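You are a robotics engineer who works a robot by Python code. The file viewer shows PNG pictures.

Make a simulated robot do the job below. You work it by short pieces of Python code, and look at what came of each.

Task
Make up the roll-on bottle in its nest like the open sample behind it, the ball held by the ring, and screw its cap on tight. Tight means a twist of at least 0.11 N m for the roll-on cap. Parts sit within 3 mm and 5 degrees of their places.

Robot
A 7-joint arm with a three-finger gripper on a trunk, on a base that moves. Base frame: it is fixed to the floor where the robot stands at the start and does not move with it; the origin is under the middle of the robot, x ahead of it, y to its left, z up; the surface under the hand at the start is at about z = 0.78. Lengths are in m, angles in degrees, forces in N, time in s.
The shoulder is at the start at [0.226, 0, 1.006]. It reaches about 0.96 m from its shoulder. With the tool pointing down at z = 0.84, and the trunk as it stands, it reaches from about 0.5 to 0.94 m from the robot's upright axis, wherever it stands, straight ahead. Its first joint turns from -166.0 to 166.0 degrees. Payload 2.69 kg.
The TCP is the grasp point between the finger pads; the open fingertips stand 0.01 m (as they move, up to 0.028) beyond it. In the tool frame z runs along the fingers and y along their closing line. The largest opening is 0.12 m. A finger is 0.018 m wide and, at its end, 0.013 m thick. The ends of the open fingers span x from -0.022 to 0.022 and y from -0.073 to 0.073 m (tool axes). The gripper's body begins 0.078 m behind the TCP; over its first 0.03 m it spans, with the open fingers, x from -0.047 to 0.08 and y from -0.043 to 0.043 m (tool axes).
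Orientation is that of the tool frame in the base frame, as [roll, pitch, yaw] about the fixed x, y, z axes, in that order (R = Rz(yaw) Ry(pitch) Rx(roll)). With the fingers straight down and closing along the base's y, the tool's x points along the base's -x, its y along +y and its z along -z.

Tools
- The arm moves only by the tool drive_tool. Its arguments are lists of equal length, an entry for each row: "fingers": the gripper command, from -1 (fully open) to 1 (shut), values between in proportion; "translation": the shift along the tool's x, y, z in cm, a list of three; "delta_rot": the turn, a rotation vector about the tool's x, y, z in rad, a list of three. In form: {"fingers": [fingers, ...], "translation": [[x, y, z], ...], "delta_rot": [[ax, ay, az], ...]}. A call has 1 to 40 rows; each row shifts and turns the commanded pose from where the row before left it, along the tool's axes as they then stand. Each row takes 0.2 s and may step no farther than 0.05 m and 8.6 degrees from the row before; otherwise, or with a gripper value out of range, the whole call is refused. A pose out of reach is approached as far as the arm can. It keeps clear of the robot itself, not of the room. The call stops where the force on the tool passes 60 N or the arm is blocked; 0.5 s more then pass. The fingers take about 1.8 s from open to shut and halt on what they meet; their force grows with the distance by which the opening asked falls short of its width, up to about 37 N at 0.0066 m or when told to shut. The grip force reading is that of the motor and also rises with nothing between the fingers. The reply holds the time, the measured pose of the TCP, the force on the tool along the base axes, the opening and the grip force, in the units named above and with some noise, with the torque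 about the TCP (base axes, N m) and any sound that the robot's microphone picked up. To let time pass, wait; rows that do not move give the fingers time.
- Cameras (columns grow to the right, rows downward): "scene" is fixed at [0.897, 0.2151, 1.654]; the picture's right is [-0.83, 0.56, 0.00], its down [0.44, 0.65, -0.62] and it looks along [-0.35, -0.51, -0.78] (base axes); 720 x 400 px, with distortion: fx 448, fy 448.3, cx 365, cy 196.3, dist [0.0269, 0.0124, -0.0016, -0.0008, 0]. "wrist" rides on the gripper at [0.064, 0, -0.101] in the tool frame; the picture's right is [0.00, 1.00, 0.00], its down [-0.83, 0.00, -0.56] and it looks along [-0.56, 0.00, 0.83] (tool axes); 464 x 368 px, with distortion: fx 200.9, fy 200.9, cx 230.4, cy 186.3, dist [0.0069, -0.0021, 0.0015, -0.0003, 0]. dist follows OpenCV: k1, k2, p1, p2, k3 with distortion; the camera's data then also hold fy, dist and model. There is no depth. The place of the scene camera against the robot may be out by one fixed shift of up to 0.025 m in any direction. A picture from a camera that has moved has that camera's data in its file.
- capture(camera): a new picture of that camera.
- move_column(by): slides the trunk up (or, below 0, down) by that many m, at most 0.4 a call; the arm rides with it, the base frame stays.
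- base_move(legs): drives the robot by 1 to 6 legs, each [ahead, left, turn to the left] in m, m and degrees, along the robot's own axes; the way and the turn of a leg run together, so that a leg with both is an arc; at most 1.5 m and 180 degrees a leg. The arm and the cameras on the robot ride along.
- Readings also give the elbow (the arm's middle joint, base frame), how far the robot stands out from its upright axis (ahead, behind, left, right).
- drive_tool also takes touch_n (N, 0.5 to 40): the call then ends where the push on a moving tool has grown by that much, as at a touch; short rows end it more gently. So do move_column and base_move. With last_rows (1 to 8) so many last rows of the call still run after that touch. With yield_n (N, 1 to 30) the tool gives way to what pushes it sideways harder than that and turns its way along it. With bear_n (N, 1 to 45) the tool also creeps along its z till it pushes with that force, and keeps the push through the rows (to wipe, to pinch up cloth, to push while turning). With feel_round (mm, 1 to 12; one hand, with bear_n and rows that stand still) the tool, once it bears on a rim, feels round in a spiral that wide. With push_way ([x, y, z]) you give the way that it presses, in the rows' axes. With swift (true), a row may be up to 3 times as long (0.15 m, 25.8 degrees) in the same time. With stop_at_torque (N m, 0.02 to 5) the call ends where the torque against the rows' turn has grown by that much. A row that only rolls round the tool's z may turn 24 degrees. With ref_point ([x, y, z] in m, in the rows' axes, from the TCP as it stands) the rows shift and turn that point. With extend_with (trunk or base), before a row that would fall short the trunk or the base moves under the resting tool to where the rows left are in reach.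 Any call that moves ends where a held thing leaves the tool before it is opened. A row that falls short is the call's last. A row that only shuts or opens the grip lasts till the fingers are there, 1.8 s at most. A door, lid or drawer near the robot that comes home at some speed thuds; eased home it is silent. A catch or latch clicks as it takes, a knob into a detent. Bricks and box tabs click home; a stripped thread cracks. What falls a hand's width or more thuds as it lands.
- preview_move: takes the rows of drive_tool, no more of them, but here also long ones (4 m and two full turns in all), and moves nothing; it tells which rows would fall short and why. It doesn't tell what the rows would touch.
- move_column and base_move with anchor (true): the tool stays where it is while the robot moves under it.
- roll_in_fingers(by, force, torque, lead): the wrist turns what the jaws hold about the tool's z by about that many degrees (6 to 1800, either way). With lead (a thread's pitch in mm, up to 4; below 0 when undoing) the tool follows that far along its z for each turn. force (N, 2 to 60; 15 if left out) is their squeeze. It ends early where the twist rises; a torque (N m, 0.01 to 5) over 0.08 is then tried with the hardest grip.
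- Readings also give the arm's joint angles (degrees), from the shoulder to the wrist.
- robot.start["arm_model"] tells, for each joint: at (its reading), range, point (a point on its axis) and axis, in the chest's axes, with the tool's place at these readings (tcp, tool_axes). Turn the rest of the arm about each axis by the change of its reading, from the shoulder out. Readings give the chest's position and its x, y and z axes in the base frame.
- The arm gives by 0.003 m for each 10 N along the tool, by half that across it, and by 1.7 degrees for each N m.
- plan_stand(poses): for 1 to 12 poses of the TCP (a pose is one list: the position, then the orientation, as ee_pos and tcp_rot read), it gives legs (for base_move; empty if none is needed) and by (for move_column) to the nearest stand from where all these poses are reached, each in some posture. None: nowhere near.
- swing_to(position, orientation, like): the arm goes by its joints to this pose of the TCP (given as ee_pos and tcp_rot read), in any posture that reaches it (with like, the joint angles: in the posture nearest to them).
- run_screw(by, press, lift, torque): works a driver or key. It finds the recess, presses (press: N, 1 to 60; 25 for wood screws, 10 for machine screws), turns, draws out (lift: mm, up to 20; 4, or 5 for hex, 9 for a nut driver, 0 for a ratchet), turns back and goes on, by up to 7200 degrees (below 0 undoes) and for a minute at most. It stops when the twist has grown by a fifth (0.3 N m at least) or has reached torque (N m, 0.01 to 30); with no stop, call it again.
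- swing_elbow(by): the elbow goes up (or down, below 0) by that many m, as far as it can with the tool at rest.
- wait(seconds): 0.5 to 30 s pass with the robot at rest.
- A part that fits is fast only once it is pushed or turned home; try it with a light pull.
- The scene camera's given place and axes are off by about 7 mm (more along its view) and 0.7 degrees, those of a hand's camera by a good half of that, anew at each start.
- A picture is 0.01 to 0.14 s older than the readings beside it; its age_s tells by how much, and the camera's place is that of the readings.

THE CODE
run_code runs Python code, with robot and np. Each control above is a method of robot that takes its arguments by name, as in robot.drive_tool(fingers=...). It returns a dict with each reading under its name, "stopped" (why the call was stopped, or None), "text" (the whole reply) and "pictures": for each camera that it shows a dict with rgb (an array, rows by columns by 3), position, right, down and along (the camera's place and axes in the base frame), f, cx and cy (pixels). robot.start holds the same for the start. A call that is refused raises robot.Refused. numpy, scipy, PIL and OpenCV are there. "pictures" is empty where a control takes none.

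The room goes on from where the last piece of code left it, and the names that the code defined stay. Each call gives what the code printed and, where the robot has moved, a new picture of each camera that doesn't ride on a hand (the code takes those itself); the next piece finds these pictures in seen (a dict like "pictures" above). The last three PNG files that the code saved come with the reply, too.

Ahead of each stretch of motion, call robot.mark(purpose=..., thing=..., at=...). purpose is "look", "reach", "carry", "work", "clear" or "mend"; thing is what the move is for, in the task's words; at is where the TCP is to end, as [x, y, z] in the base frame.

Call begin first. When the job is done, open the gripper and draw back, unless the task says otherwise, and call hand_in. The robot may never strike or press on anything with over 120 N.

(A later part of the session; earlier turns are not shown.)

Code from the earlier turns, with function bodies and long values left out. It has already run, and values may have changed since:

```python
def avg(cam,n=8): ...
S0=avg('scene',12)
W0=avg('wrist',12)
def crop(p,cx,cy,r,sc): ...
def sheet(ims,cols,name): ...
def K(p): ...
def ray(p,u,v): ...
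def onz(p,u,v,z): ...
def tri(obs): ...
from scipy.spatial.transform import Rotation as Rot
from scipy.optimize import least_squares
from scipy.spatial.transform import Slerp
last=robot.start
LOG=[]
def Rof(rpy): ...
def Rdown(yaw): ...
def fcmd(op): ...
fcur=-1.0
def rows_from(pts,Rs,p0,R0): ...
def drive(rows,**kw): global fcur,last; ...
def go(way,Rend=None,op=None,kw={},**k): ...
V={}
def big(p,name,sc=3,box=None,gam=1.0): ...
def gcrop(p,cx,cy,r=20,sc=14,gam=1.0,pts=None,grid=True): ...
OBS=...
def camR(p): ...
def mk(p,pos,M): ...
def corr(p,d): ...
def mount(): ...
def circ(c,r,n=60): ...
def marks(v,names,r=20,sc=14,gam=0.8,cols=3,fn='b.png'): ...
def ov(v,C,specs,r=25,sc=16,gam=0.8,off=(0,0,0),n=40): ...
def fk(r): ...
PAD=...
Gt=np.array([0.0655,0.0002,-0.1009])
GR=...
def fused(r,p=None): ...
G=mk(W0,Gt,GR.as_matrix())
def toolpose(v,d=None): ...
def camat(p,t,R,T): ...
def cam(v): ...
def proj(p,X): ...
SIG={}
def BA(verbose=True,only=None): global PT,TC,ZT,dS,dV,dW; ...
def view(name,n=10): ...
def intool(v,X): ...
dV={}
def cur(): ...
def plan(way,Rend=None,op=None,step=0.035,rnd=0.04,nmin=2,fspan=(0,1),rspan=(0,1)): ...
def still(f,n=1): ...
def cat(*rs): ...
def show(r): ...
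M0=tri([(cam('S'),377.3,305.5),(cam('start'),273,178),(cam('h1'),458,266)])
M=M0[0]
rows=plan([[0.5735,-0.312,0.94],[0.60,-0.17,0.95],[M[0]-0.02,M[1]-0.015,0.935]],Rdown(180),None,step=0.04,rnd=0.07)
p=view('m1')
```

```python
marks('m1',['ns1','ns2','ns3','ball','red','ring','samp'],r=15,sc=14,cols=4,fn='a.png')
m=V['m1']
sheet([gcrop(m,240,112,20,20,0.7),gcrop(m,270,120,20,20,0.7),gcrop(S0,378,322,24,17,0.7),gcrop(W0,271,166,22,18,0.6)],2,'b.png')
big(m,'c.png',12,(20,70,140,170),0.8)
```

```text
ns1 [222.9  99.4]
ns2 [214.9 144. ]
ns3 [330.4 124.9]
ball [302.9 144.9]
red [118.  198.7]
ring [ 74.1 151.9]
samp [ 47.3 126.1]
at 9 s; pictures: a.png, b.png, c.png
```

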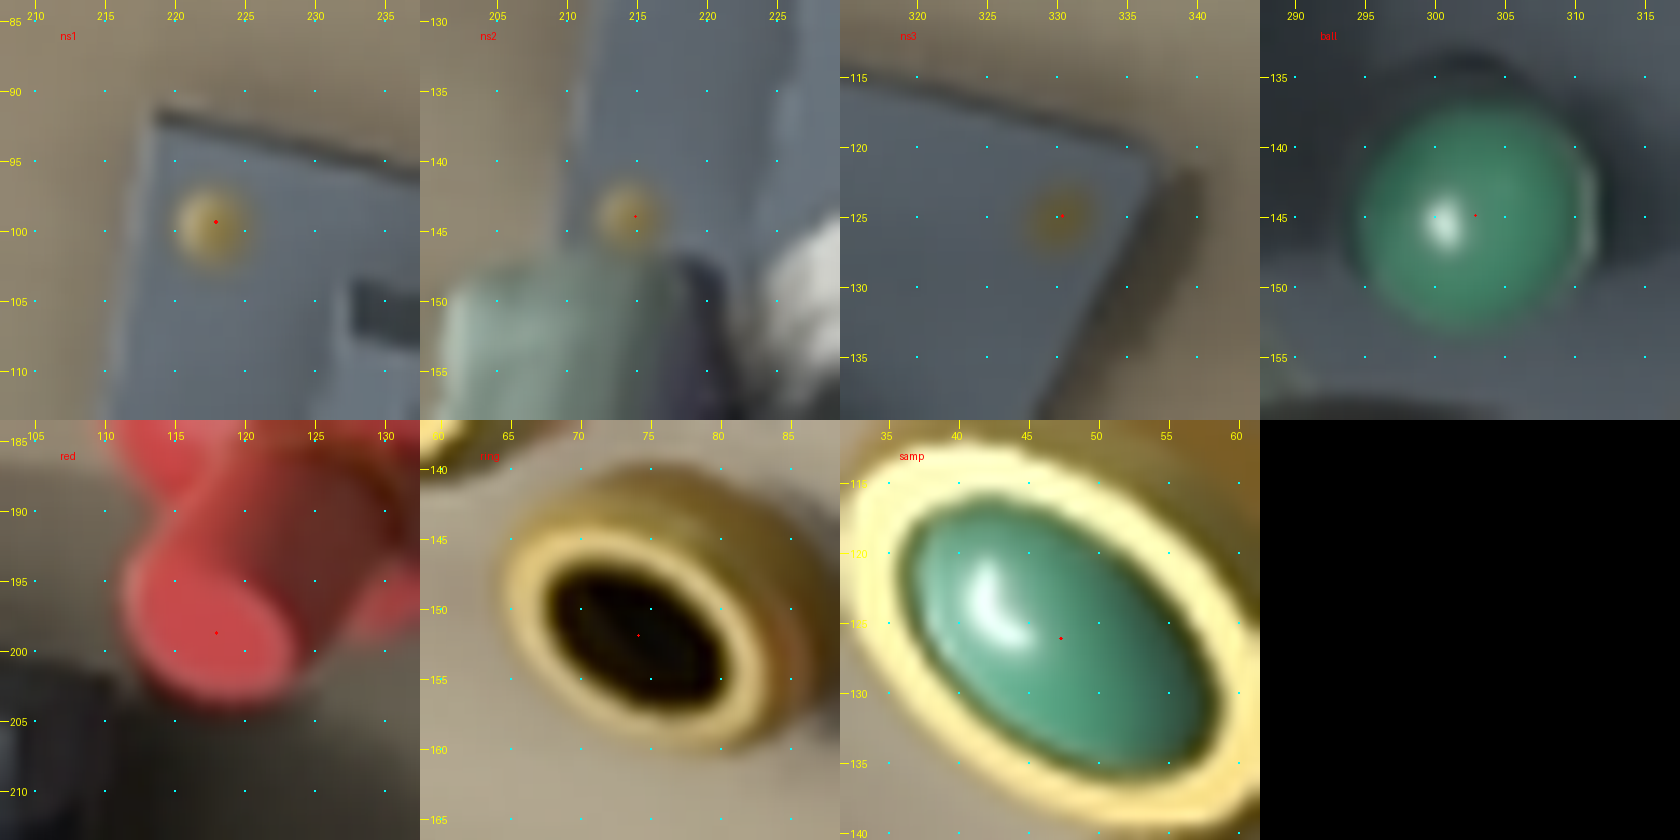

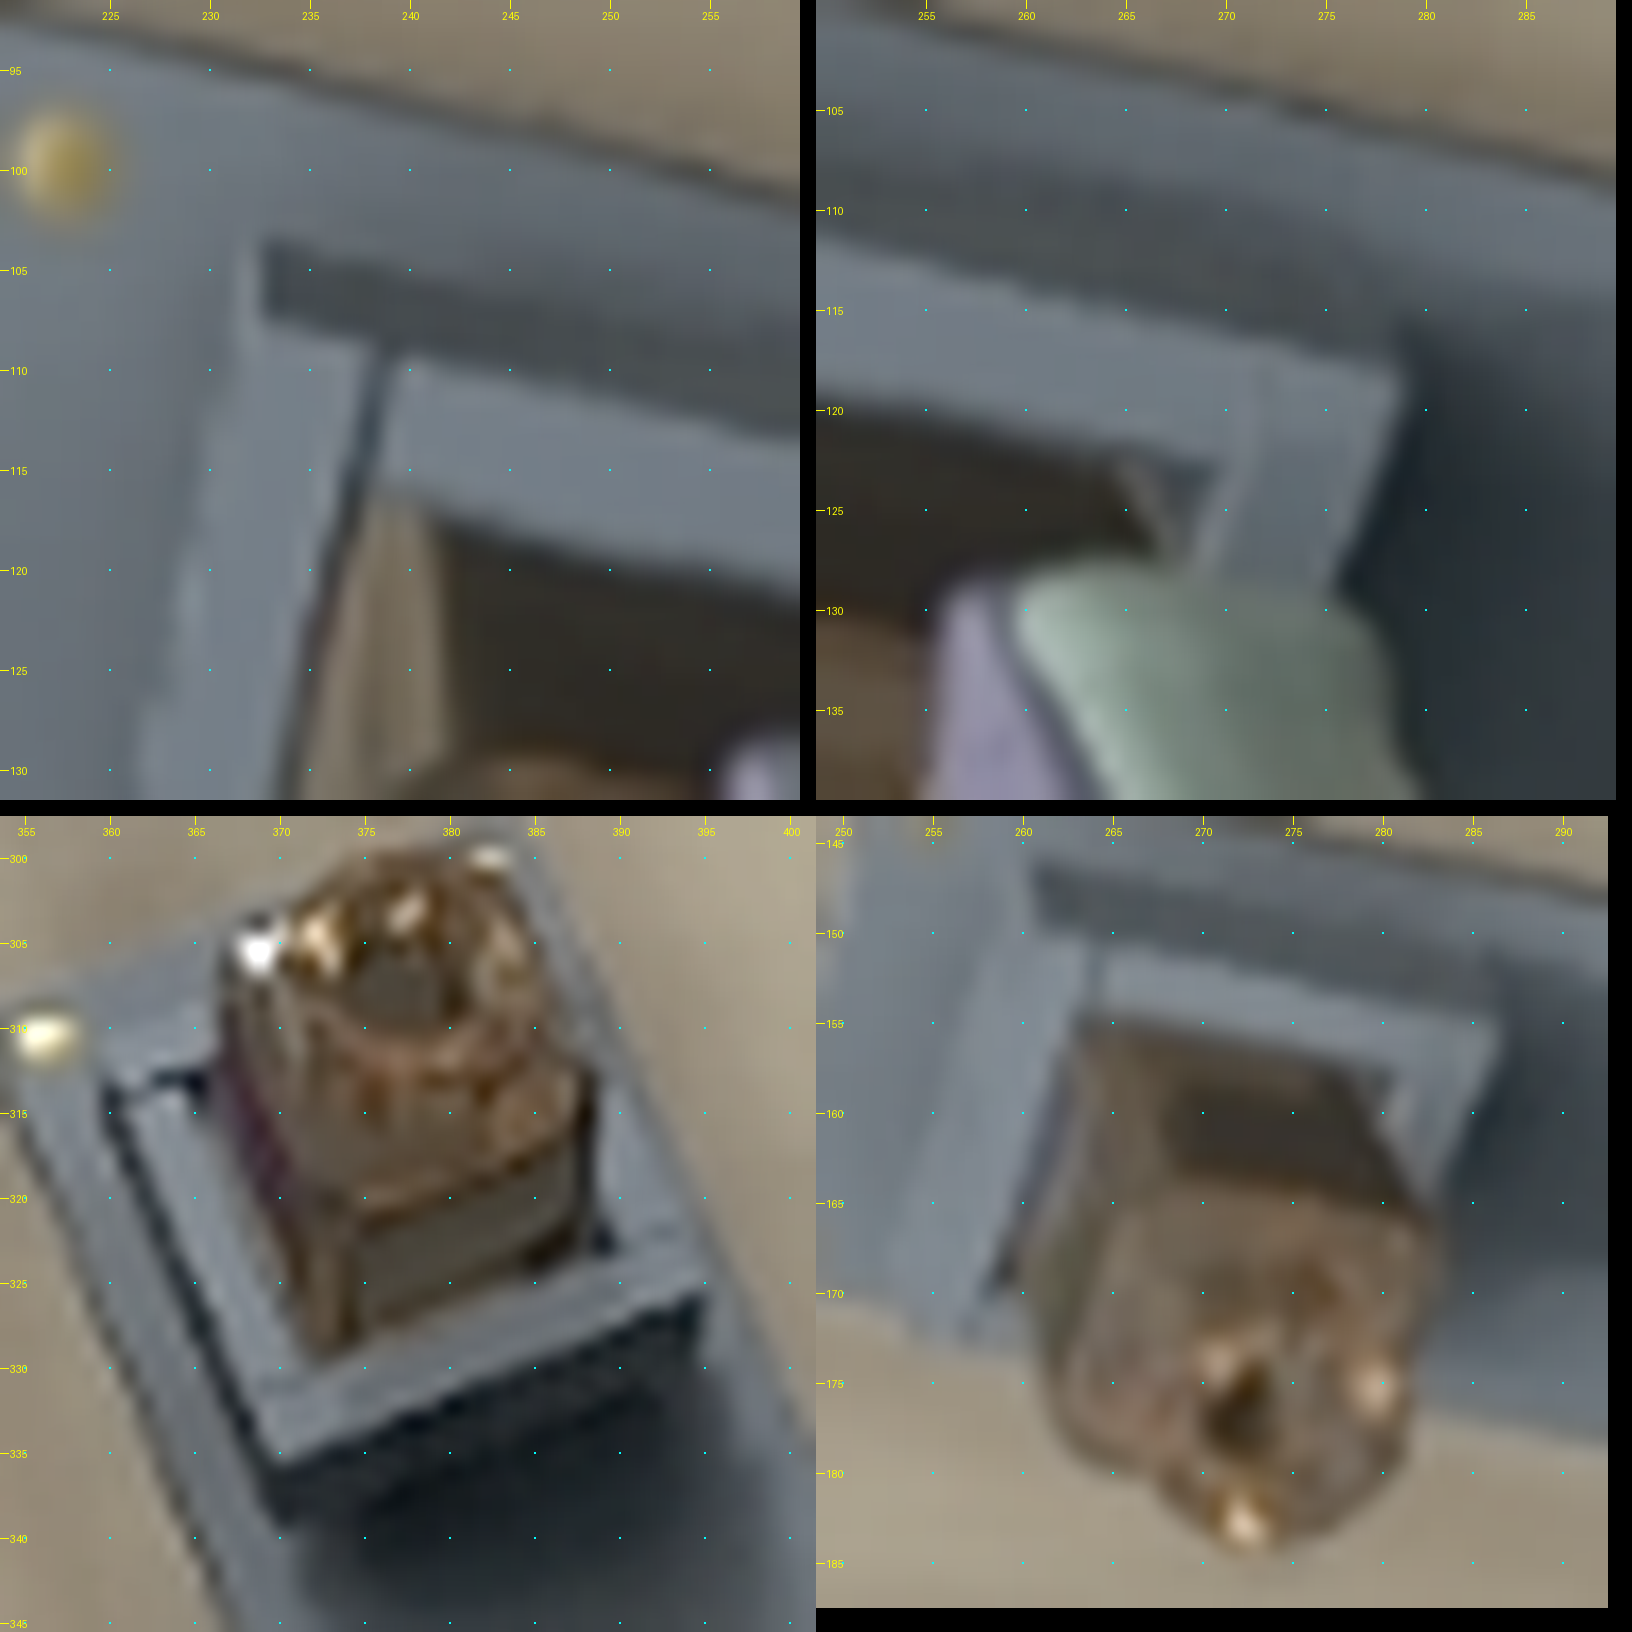

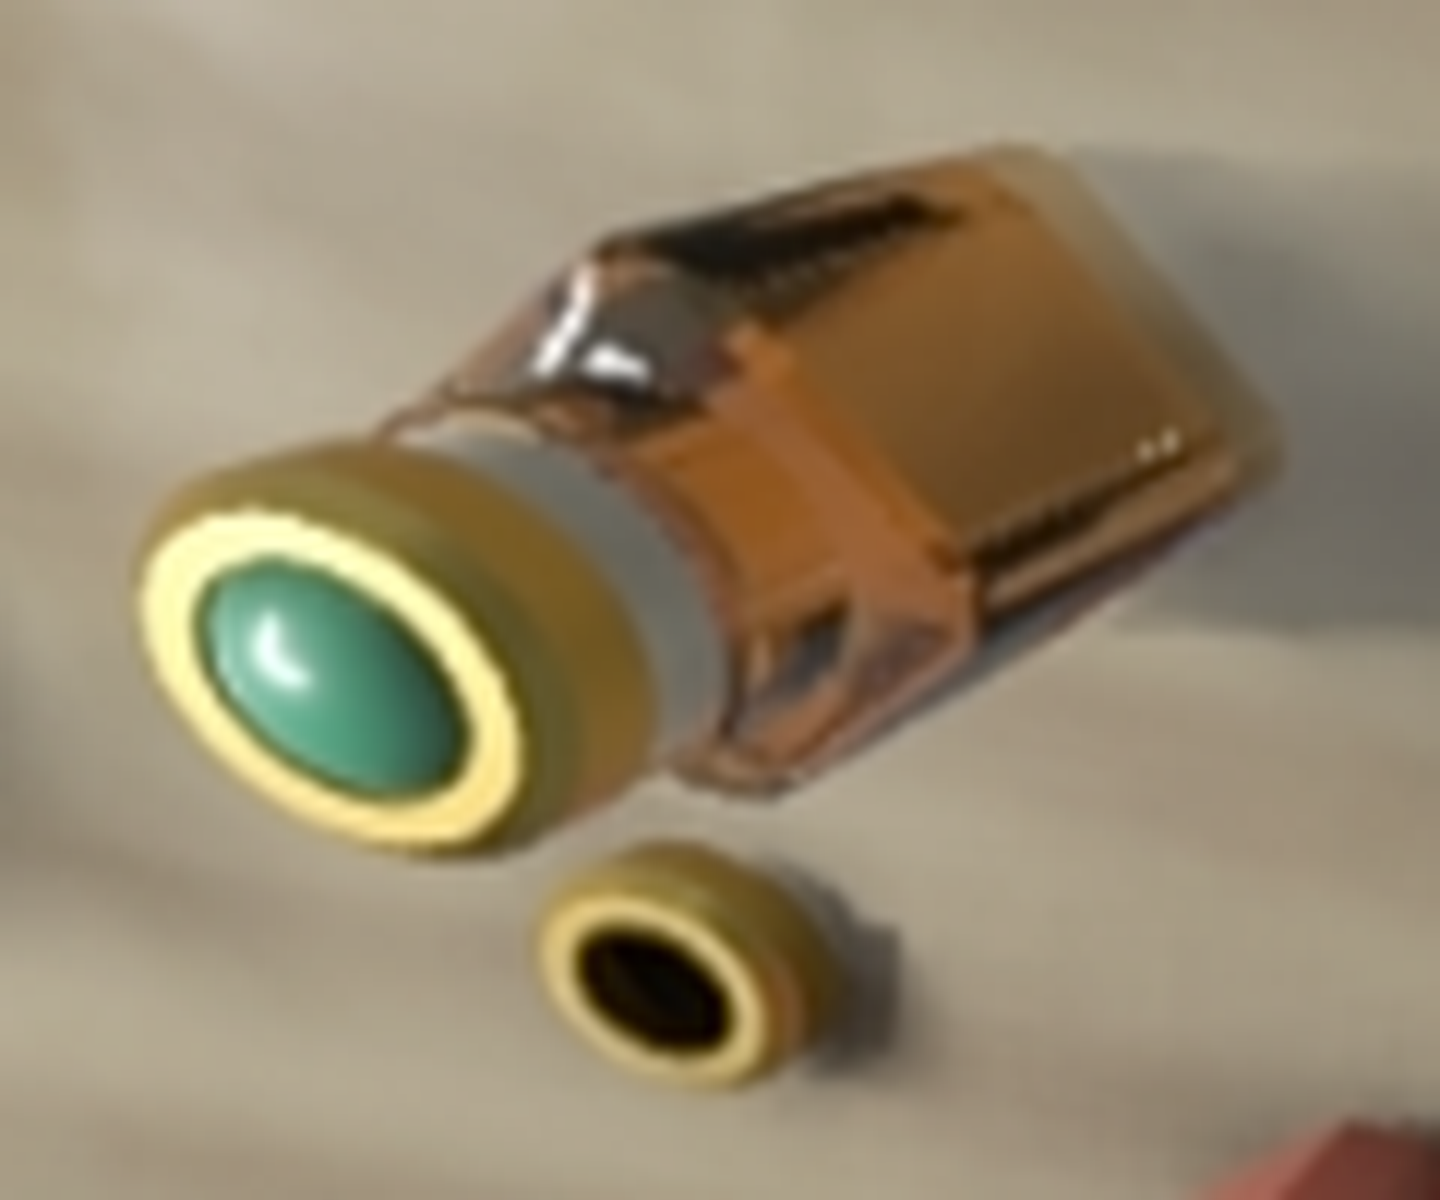

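```python
for n,uv in {'ns1':(222.8,99.7),'ns2':(214.6,144.1),'ns3':(330.2,125.3),'ball':(303.0,145.0),'red':(117.7,198.9),'ring':(73.9,151.9),'samp':(47.2,126.1),'nc1':(218.4,92.4)}.items(): OBS[n]['m1']=uv
OBS['k1']={'m1':(232.5,107.4),'start':(260.8,149.6)}
OBS['k2']={'m1':(279.1,117.9),'start':(286.7,154.7),'S':(395.0,325.5)}
BA(only=['ns1','ns2','ns3','ns4','k1','k2','ball','ring','samp','hous','nc1'])
k3=onz(cam('S'),369.6,335.8,PT['k2'][2]);print('k3',k3)
e=(PT['ns3']-PT['ns1']+PT['ns4']-PT['ns2']);e[2]=0;e/=np.linalg.norm(e);nrm=np.array([e[1],-e[0],0]);print(e,np.degrees(np.arctan2(e[0],e[1])))
pc=np.mean([PT[k] for k in ('ns1','ns2','ns3','ns4')],0)
zk=(PT['k1'][2]+2*PT['k2'][2])/3
k1=onz(cam('m1'),232.5,107.4,zk);k2=onz(cam('m1'),279.1,117.9,zk)
for n,X in [('k1',k1),('k2',k2),('k3',k3),('i1',onz(cam('m1'),237,115.7,zk)),('i2',onz(cam('m1'),270.5,122.8,zk)),('ball',PT['ball']),('M',M)]+[(k,PT[k]) for k in ('ns1','ns2','ns3','ns4')]:
    print(n,round((X-pc)@nrm,4),round((X-pc)@e,4))
N=pc+e*((k1+k2)/2-pc)@e*1 if False else pc+e*(((k1+k2)/2-pc)@e)
N[2]=0.864;print('nest centre',N)
sp=[(0,0.0135),(0,0.0095)]
sheet([ov('S',N,sp,16,24,0.7),ov('start',N,sp,16,24,0.6),ov('h1',N,sp,24,16,0.6),ov('m1',PT['samp'],[(0,0.008),(0,0.0115),(-0.003,0.0135),(-0.0105,0.0135),(-0.02,0.0125)],32,12,0.8,off=(0,0,-0.012))],2,'a.png')
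TCm=dict(TC);TCm['rgb']=V['m1']['rgb']
def ovt(v,C,specs,r=25,sc=16,gam=0.7,off=(0,0,0),n=40):
    c=dict(TC);c['rgb']=V[v]['rgb'];pts=np.concatenate([proj(c,circ(np.array(C)+[0,0,dz],rr,n)) for dz,rr in specs]) if specs else None
    return gcrop(c,*proj(c,np.array(C)+off)[0],r,sc,gam,pts,grid=False)
Ht=intool('h3',PT['hous']);print(Ht)
sheet([ovt('h3',Ht,[(0,0.0113),(0.0115,0.0124)],off=(0,0,0.005)),ovt('m1',Ht,[(0,0.0113),(0.0115,0.0124)],off=(0,0,0.005))],2,'b.png')
```

```text
cost 17.33569434801904 dW [-0.005   0.001   0.0003 -0.0061 -0.0045 -0.0029] sd [0.0003 0.0006 0.0008 0.003  0.0021 0.0015] 
dS [-0.0074  0.0033  0.0139 -0.0121 -0.0006  0.0025] 
pad [0.0089 0.0131 0.0465 0.0003 0.0022] ['h1', 'h2', 'start'] [0.0269 0.0285 0.01  ] cam in tool [ 0.0644 -0.0048 -0.1012] [-0.5616 -0.0019  0.8274] [0.0053 1.     0.006 ]
ns1 [ 0.65   -0.1004  0.7885] [0.0008 0.0005 0.0011]
ns2 [ 0.7052 -0.1121  0.7873] [0.0009 0.0006 0.0016]
ns3 [0.6789 0.0325 0.788 ] [0.001  0.0009 0.0016]
ns4 [0.7329 0.0206 0.7884] [0.0011 0.0009 0.0017]
nc1 [ 0.6424 -0.1054  0.7878] [0.0008 0.0005 0.0011]
ball [ 0.7001 -0.0006  0.8005] [0.001  0.0008 0.0015]
ring [ 0.7164 -0.2997  0.7905] [0.0008 0.0005 0.0012]
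hous [ 0.5737 -0.3123  0.7996] [0.0007 0.0004 0.0014]
samp [ 0.6546 -0.2397  0.8755] [0.0007 0.0007 0.0012]
k1 [ 0.6545 -0.0893  0.8068] [0.0011 0.0006 0.0033]
k2 [ 0.665  -0.0369  0.8079] [0.0009 0.0006 0.0016]
{'start': [-0.0, -0.2, 0.3, -0.8, 0.0, -0.4], 'h1': [-0.2, 0.0, -0.1, -0.0, 0.1, -0.1], 'h2': [0.3, 0.2, -0.1, 0.3, -0.2, 0.1], 'm1': [-0.1, 0.0, -0.1, 0.0, 0.1, 0.2]}
[('pad', 'h1', [-0.0, 1.1])]
k3 [ 0.717  -0.0483  0.8079]
[0.2087 0.978  0.    ] 12.047566873180505
k1 -0.0264 -0.0562
k2 -0.0267 -0.0026
k3 0.0264 -0.003
i1 -0.0188 -0.0493
i2 -0.0194 -0.0102
ball -0.0 0.0401
M 0.0002 -0.0313
ns1 -0.0282 -0.0679
ns2 0.0282 -0.0678
ns3 -0.0276 0.0681
ns4 0.0276 0.0677
nest centre [ 0.6856 -0.0686  0.864 ]
[-0.0005  0.0001  0.0183]
at 9 s; pictures: a.png, b.png
```

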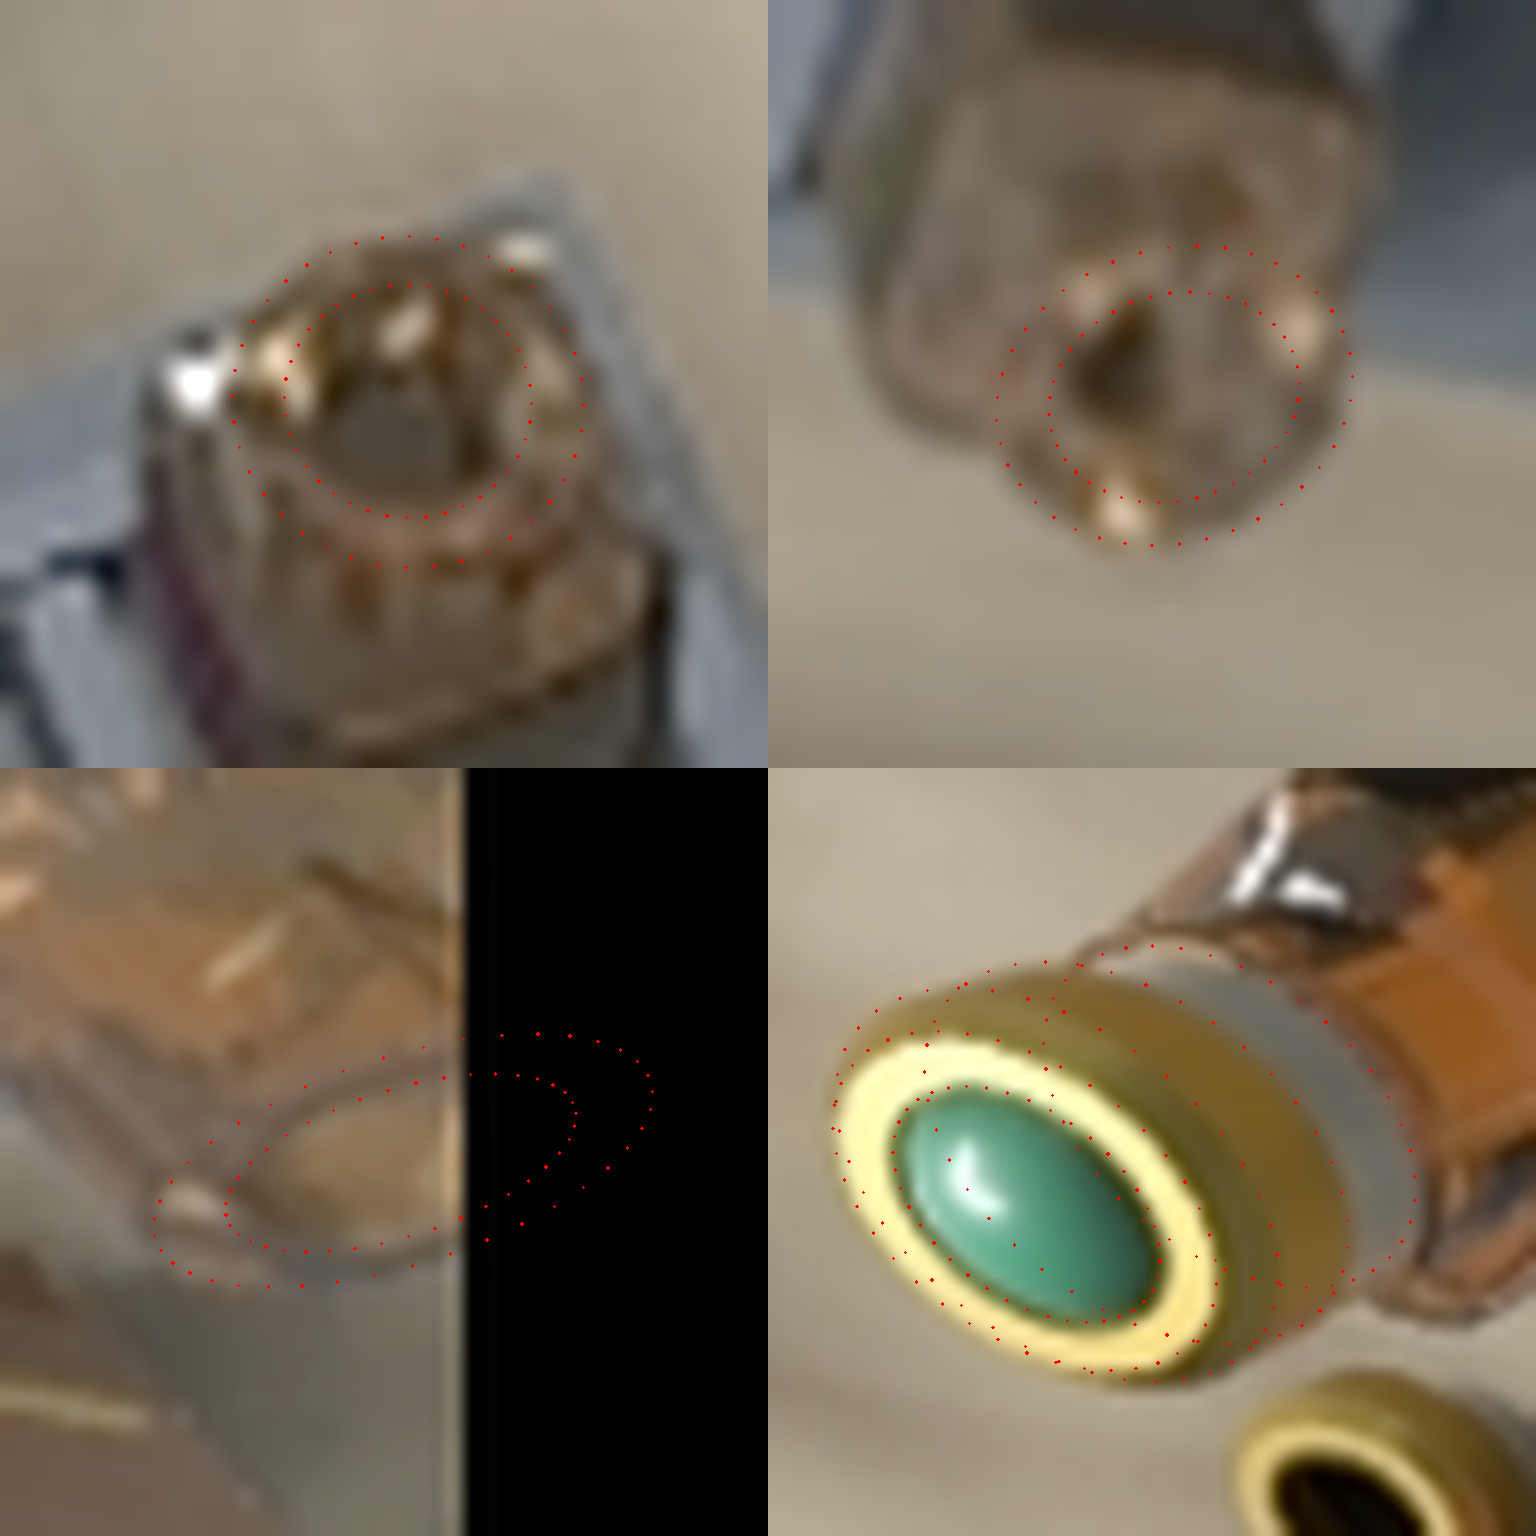

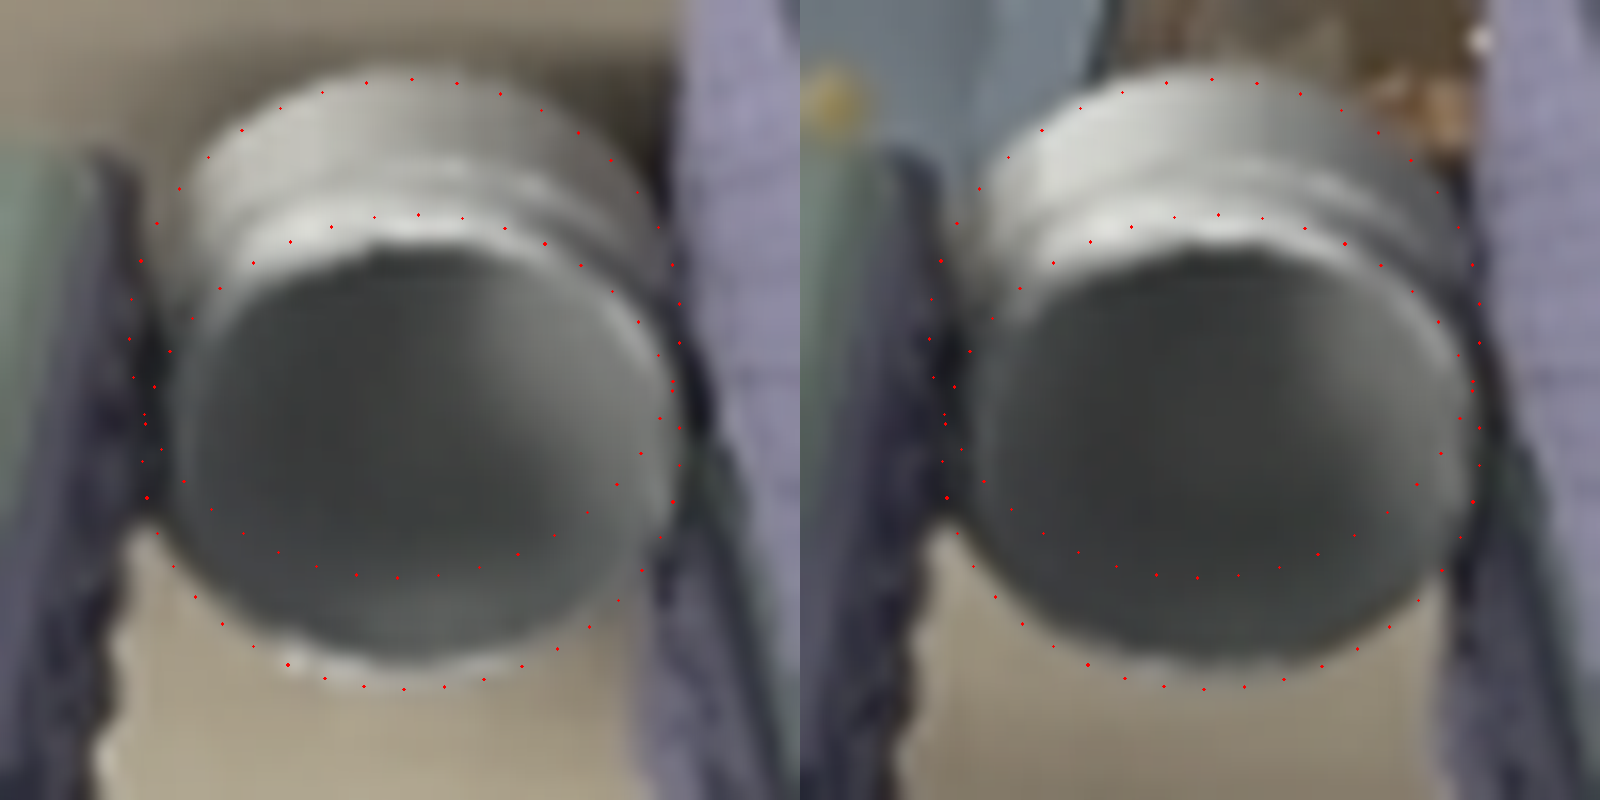

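```python
N=np.array([0.6855,-0.0689,0.8635]);Ht=np.array([0.0,0.0006,0.0183])
go([[N[0],N[1]-0.0006,0.922],[N[0],N[1]-0.0006,0.9065]],Rdown(180),step=0.014,rnd=0.015)
p=view('m2');t,R=toolpose('m2');print(t,R.as_euler('xyz',degrees=True),intool('m2',N))
marks('m2',['ns1','ns2','ns3','ball','k1','k2','ring','red'],r=15,sc=14,cols=4,fn='a.png')
big(p,'b.png',10,(180,85,320,205),0.65)
```

```text
time_s: 10.6 | ee_pos: [0.6855, -0.068, 0.9058] | tcp_rot: [179.8, 0.0, 180.0] | wrist_force: [-0.2, 0.5, 0.7] | torque: [-0.02, -0.01, 0.05] | opening: 0.024 | grip_force: 36.7 | joint angles: [-46.9, 102.7, 79.1, 107.4, 74.6, 96.5, 117.4] | joints allow a turn about the tool's z of: [50.0, -290.0]
[ 0.6848 -0.0687  0.9061] [ 179.8232    0.0057 -179.996 ] [-0.0007 -0.0003  0.0426]
ns1 [203.8  86.2]
ns2 [197.1 139.4]
ns3 [330.4 116.9]
ball [298.6 140.1]
k1 [214.   94.6]
k2 [269.8 107.3]
ring [ 34.9 148.8]
red [ 83.5 203. ]
at 11 s; pictures: scene, a.png, b.png
```

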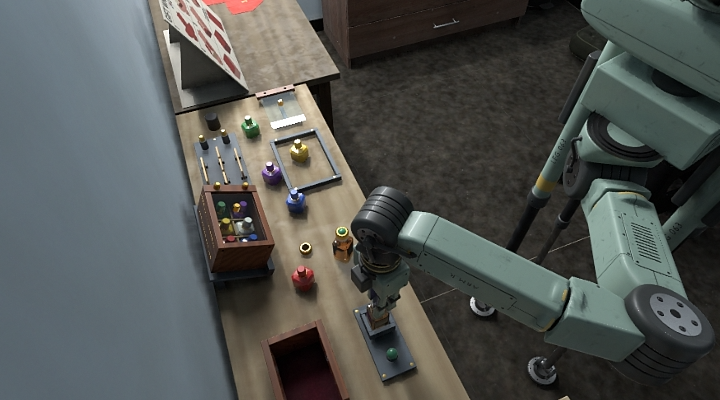

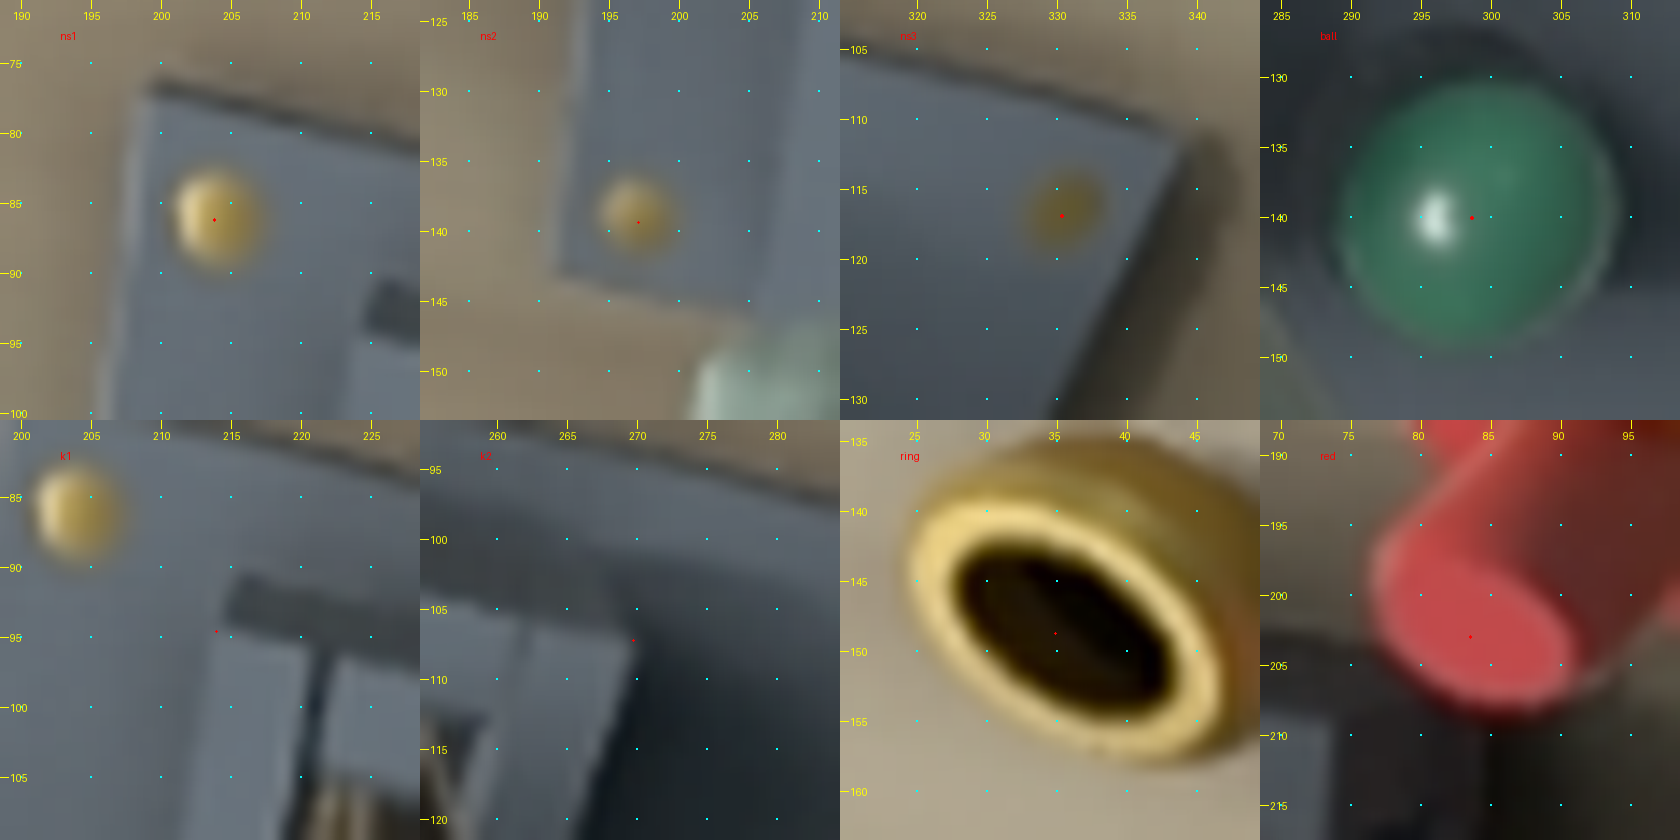

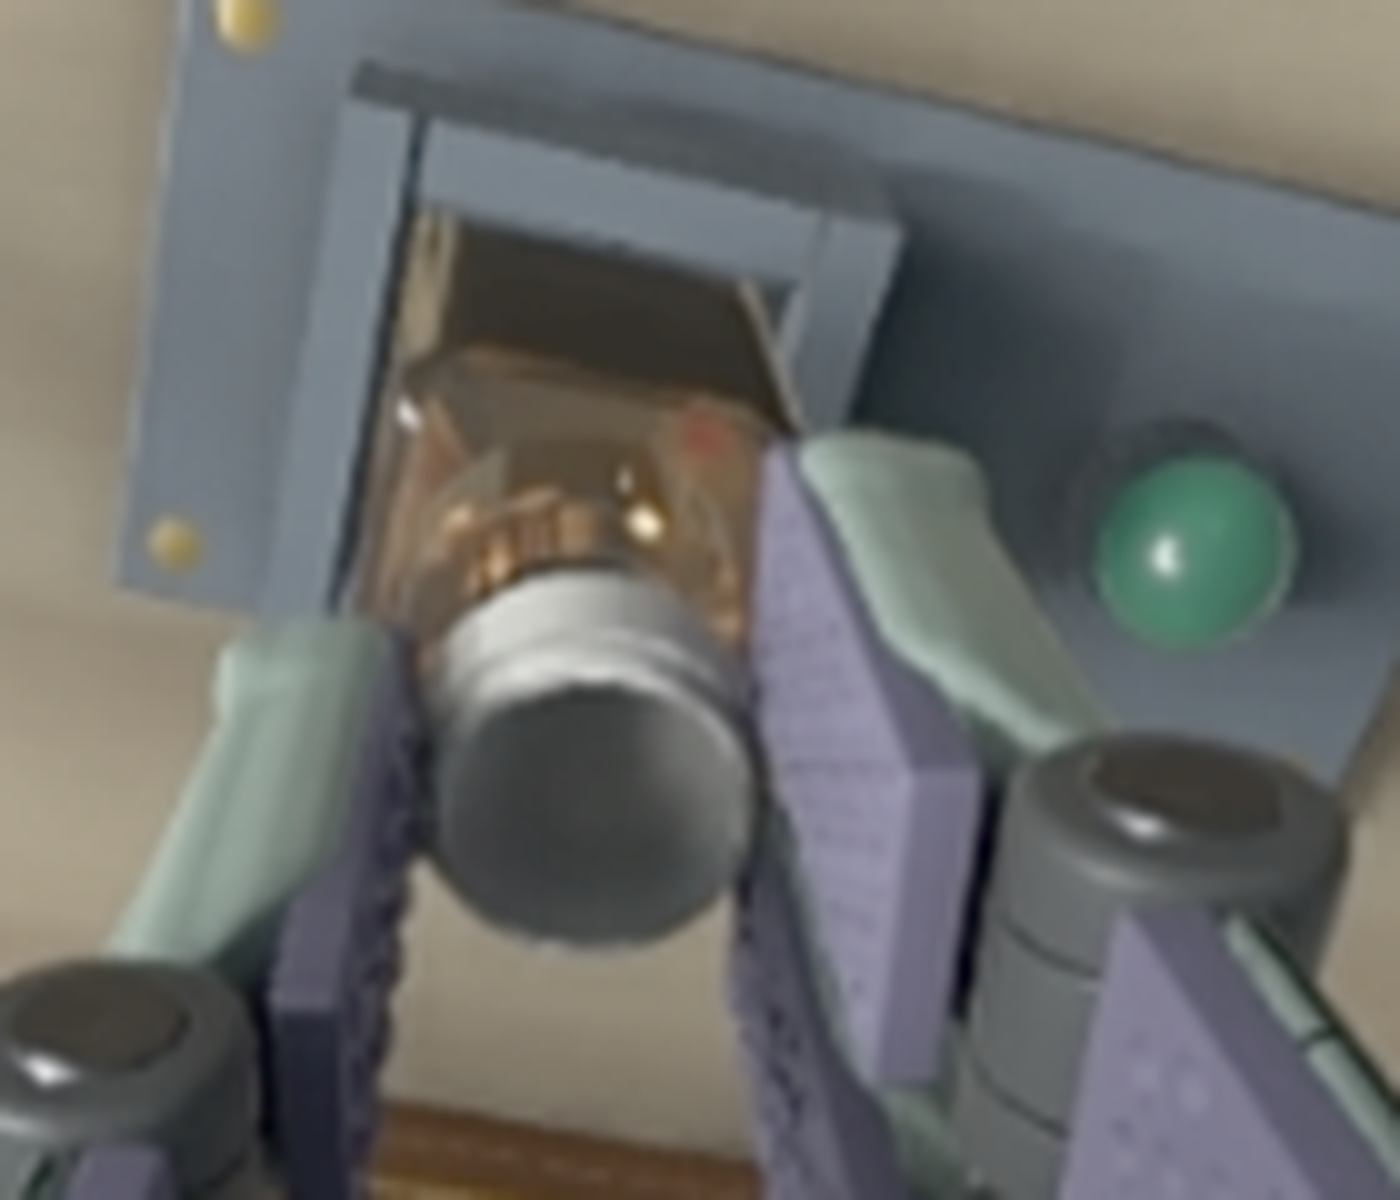

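```python
for n,uv in {'ns1':(204.0,86.2),'ns2':(197.1,139.1),'ns3':(330.5,116.7),'ball':(299.1,139.8),'red':(83.8,202.8),'ring':(35.3,148.5),'k1':(214.3,94.3),'k2':(269.9,107.0),'nc1':(199.2,77.5)}.items(): OBS[n]['m2']=uv
robot.mark(purpose='work',thing='press the ball housing into the bottle neck',at=[N[0],N[1],0.8935])
def steps(ds,f=None): 
    f=fcur if f is None else f
    return dict(fingers=[float(f)]*len(ds),translation=[[float(x)/10 for x in d] for d in ds],delta_rot=[[0,0,0]]*len(ds))
r=drive(steps([[-0.5,-0.7,1.5]]+[[0,0,1.5]]*9),touch_n=5)
p=view('m3');t,R=toolpose('m3');print(t,R.as_euler('xyz',degrees=True),intool('m3',N))
big(p,'b.png',10,(180,85,320,205),0.65)
```

```text
time_s: 13.2 | ee_pos: [0.6855, -0.0697, 0.8944] | tcp_rot: [179.9, 0.0, 180.0] | wrist_force: [0.0, 0.4, -0.3] | torque: [0.02, 0.01, 0.01] | opening: 0.024 | grip_force: 36.2 | joint angles: [-46.9, 101.9, 80.1, 107.9, 75.6, 95.6, 117.2] | joints allow a turn about the tool's z of: [50.0, -290.0] | heard: snap | stopped in row 10: the force on the tool changed by as much as was asked; the commanded pose now lies on the row's line, as far along as the tool got
[ 0.6852 -0.0699  0.8949] [ 179.8942   -0.0307 -179.9795] [-0.0003  0.0009  0.0314]
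at 13 s; pictures: scene, b.png
```

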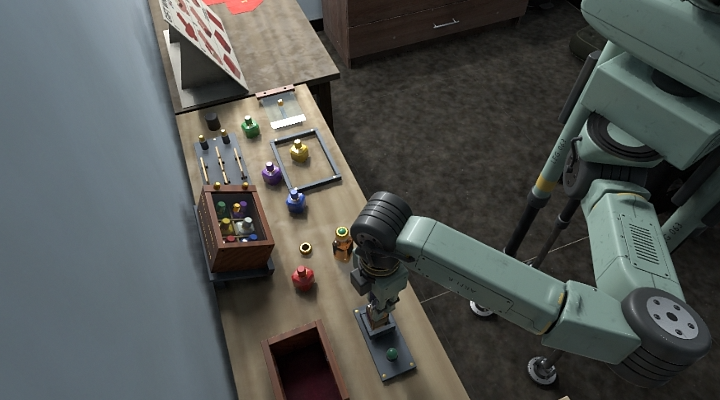

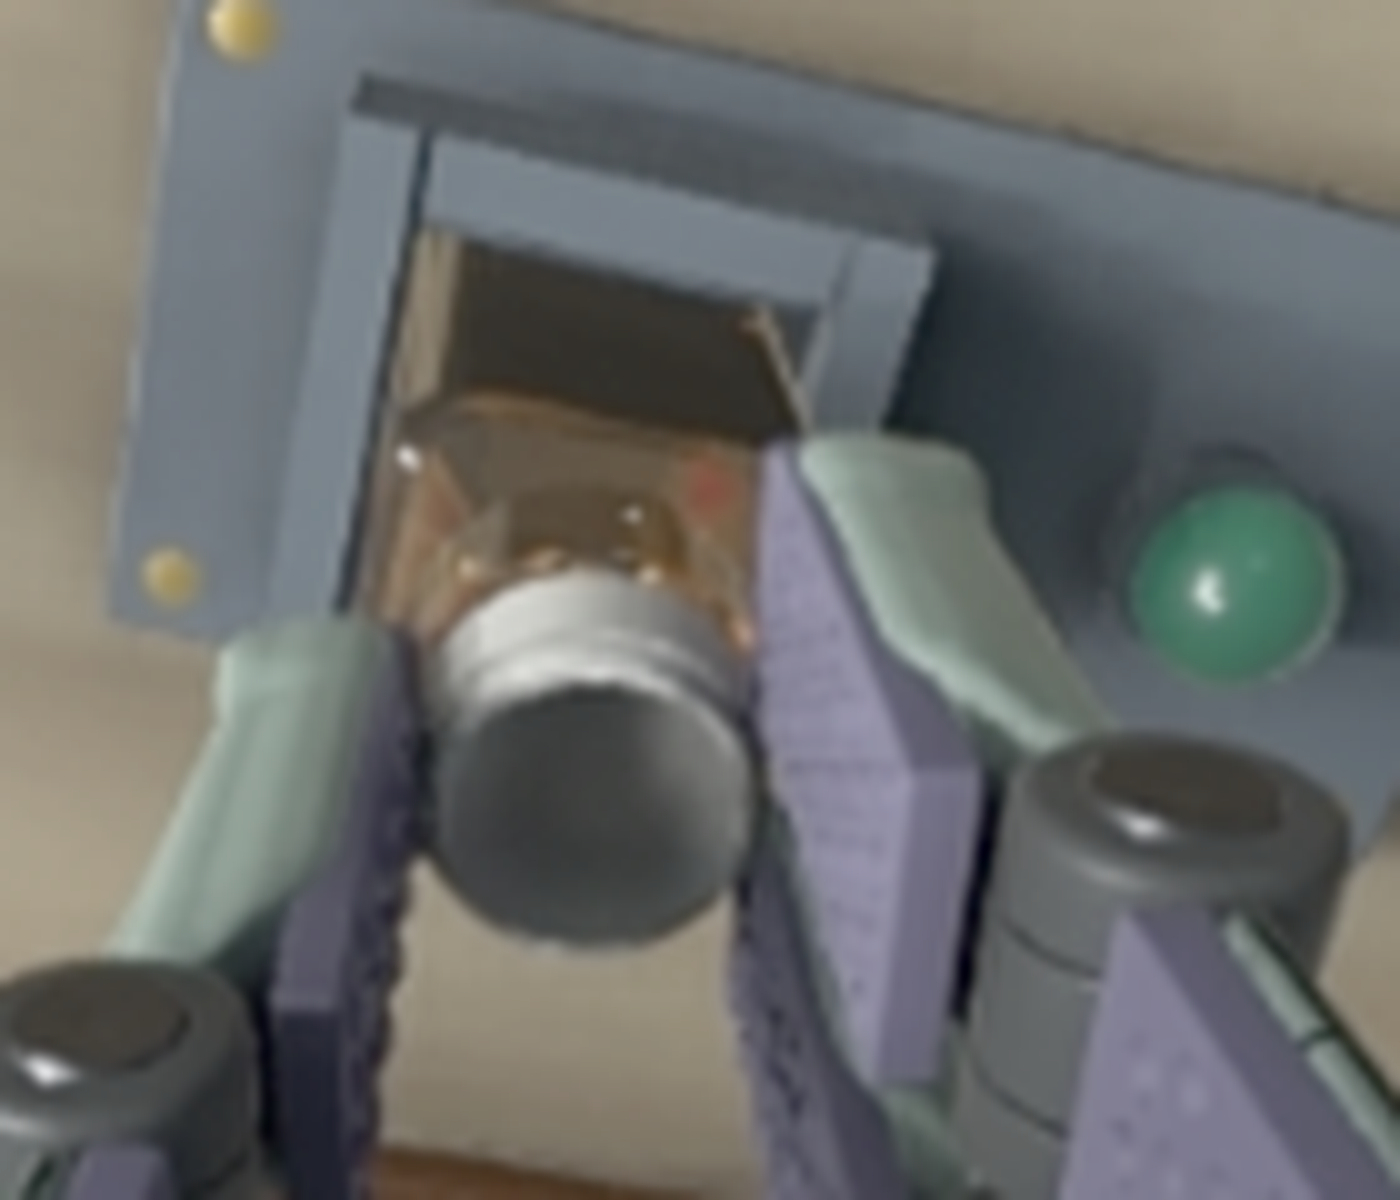

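```python
r=drive(steps([[0,0,1.5]]*4+[[0,0,0]]*2),touch_n=22)
p=view('m4');t,R=toolpose('m4');print(t,R.as_euler('xyz',degrees=True),intool('m4',N))
big(p,'b.png',10,(180,85,320,205),0.65)
```

```text
time_s: 14.7 | ee_pos: [0.685, -0.07, 0.8942] | tcp_rot: [179.7, 0.2, -179.9] | wrist_force: [-1.3, 0.8, 11.0] | mean force: [-1.05, 0.46, 11.18] | torque: [0.1, -0.02, -0.01] | opening: 0.024 | grip_force: 36.8 | joint angles: [-46.8, 101.9, 80.2, 108.0, 75.9, 95.5, 117.1] | joints allow a turn about the tool's z of: [50.0, -290.0]
[ 0.6859 -0.0703  0.8942] [ 179.7717    0.2468 -179.9732] [0.0005 0.0013 0.0307]
at 15 s; pictures: scene, b.png
```

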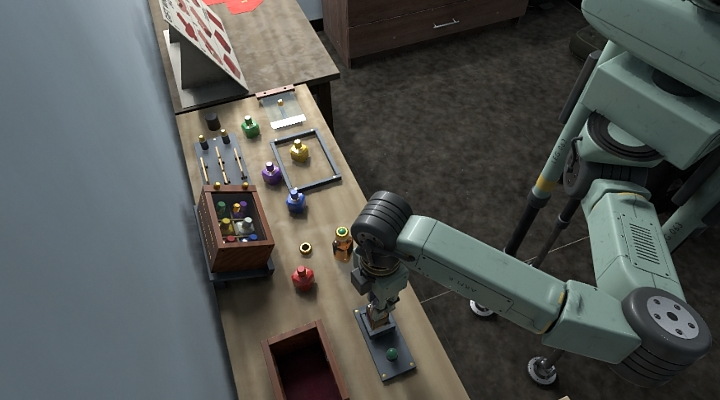

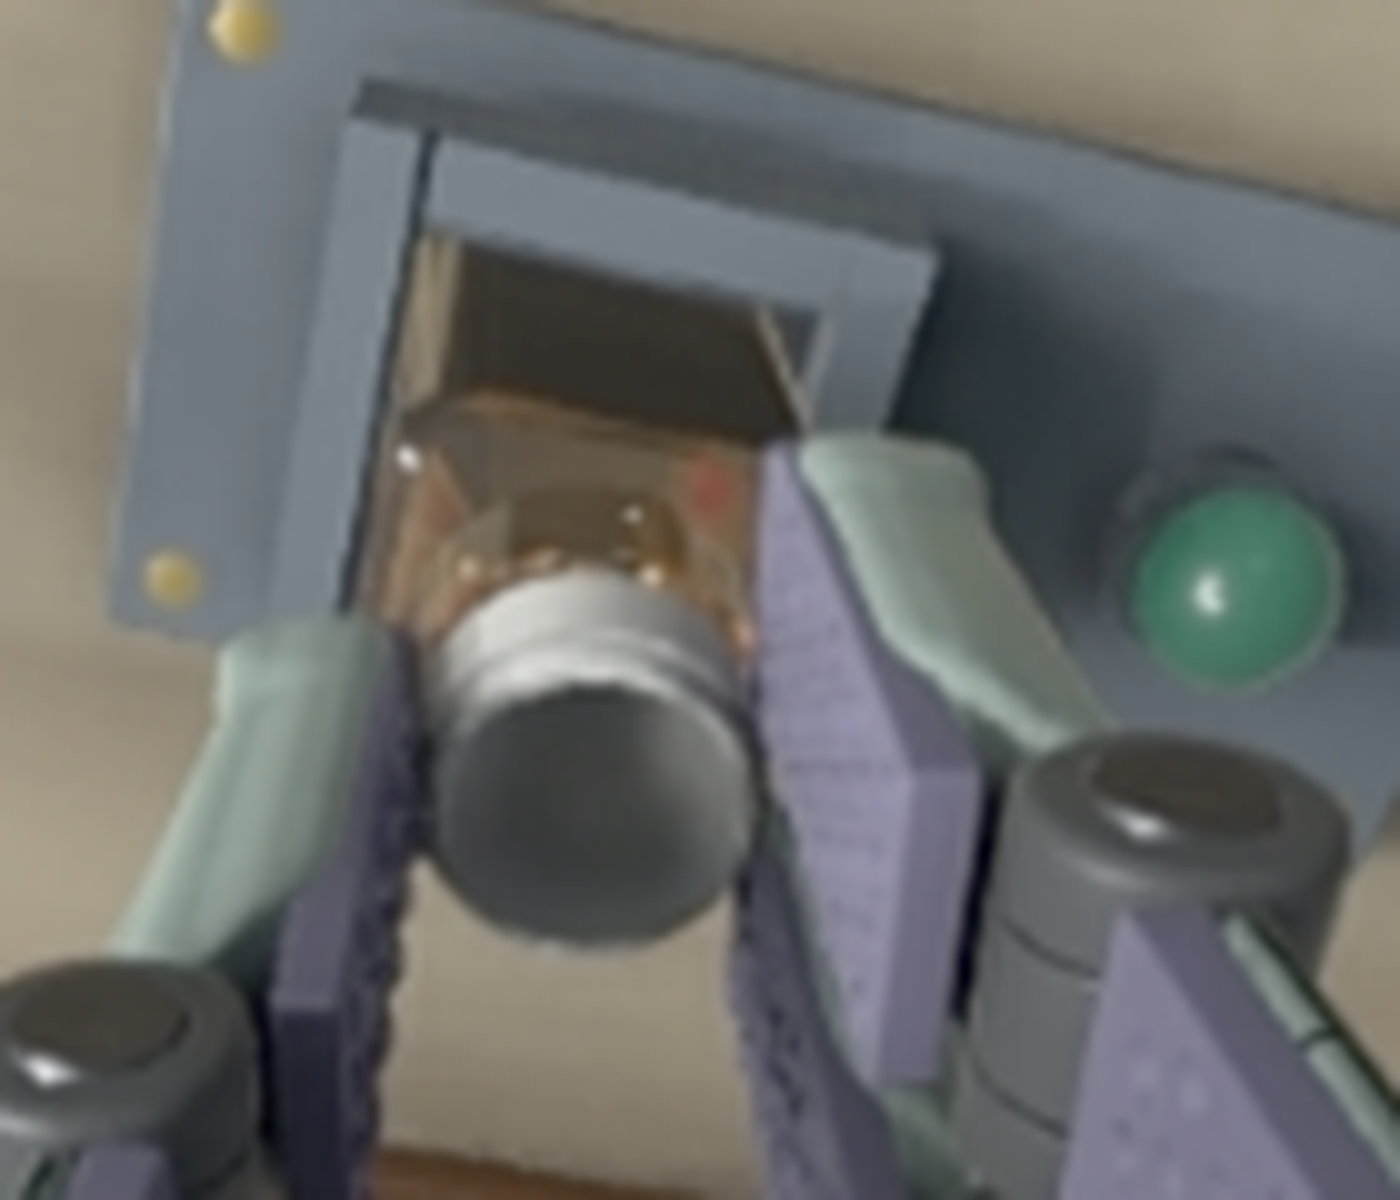

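```python
robot.mark(purpose='work',thing='light pull on the ball housing',at=[N[0],N[1],0.897])
r=drive(steps([[0,0,-3]]*2+[[0,0,-2.5]]+[[0,0,0]]*2))
p=view('m5');t,R=toolpose('m5');print(t,R.as_euler('xyz',degrees=True),intool('m5',N))
sheet([gcrop(V['m4'],245,130,45,9,0.65),gcrop(V['m5'],245,130,45,9,0.65)],2,'b.png')
```

```text
time_s: 15.7 | ee_pos: [0.6858, -0.0695, 0.8967] | tcp_rot: [179.8, 0.0, 179.8] | wrist_force: [-0.1, 0.4, -1.1] | mean force: [0.3, 0.21, -1.11] | torque: [0.04, 0.01, 0.01] | opening: 0.024 | grip_force: 37.3 | joint angles: [-46.8, 102.1, 79.9, 107.8, 75.4, 95.8, 117.2] | joints allow a turn about the tool's z of: [50.0, -290.0]
[ 0.6856 -0.0699  0.897 ] [179.8492   0.0034 179.9287] [0.0001 0.0009 0.0335]
at 16 s; pictures: scene, b.png
```

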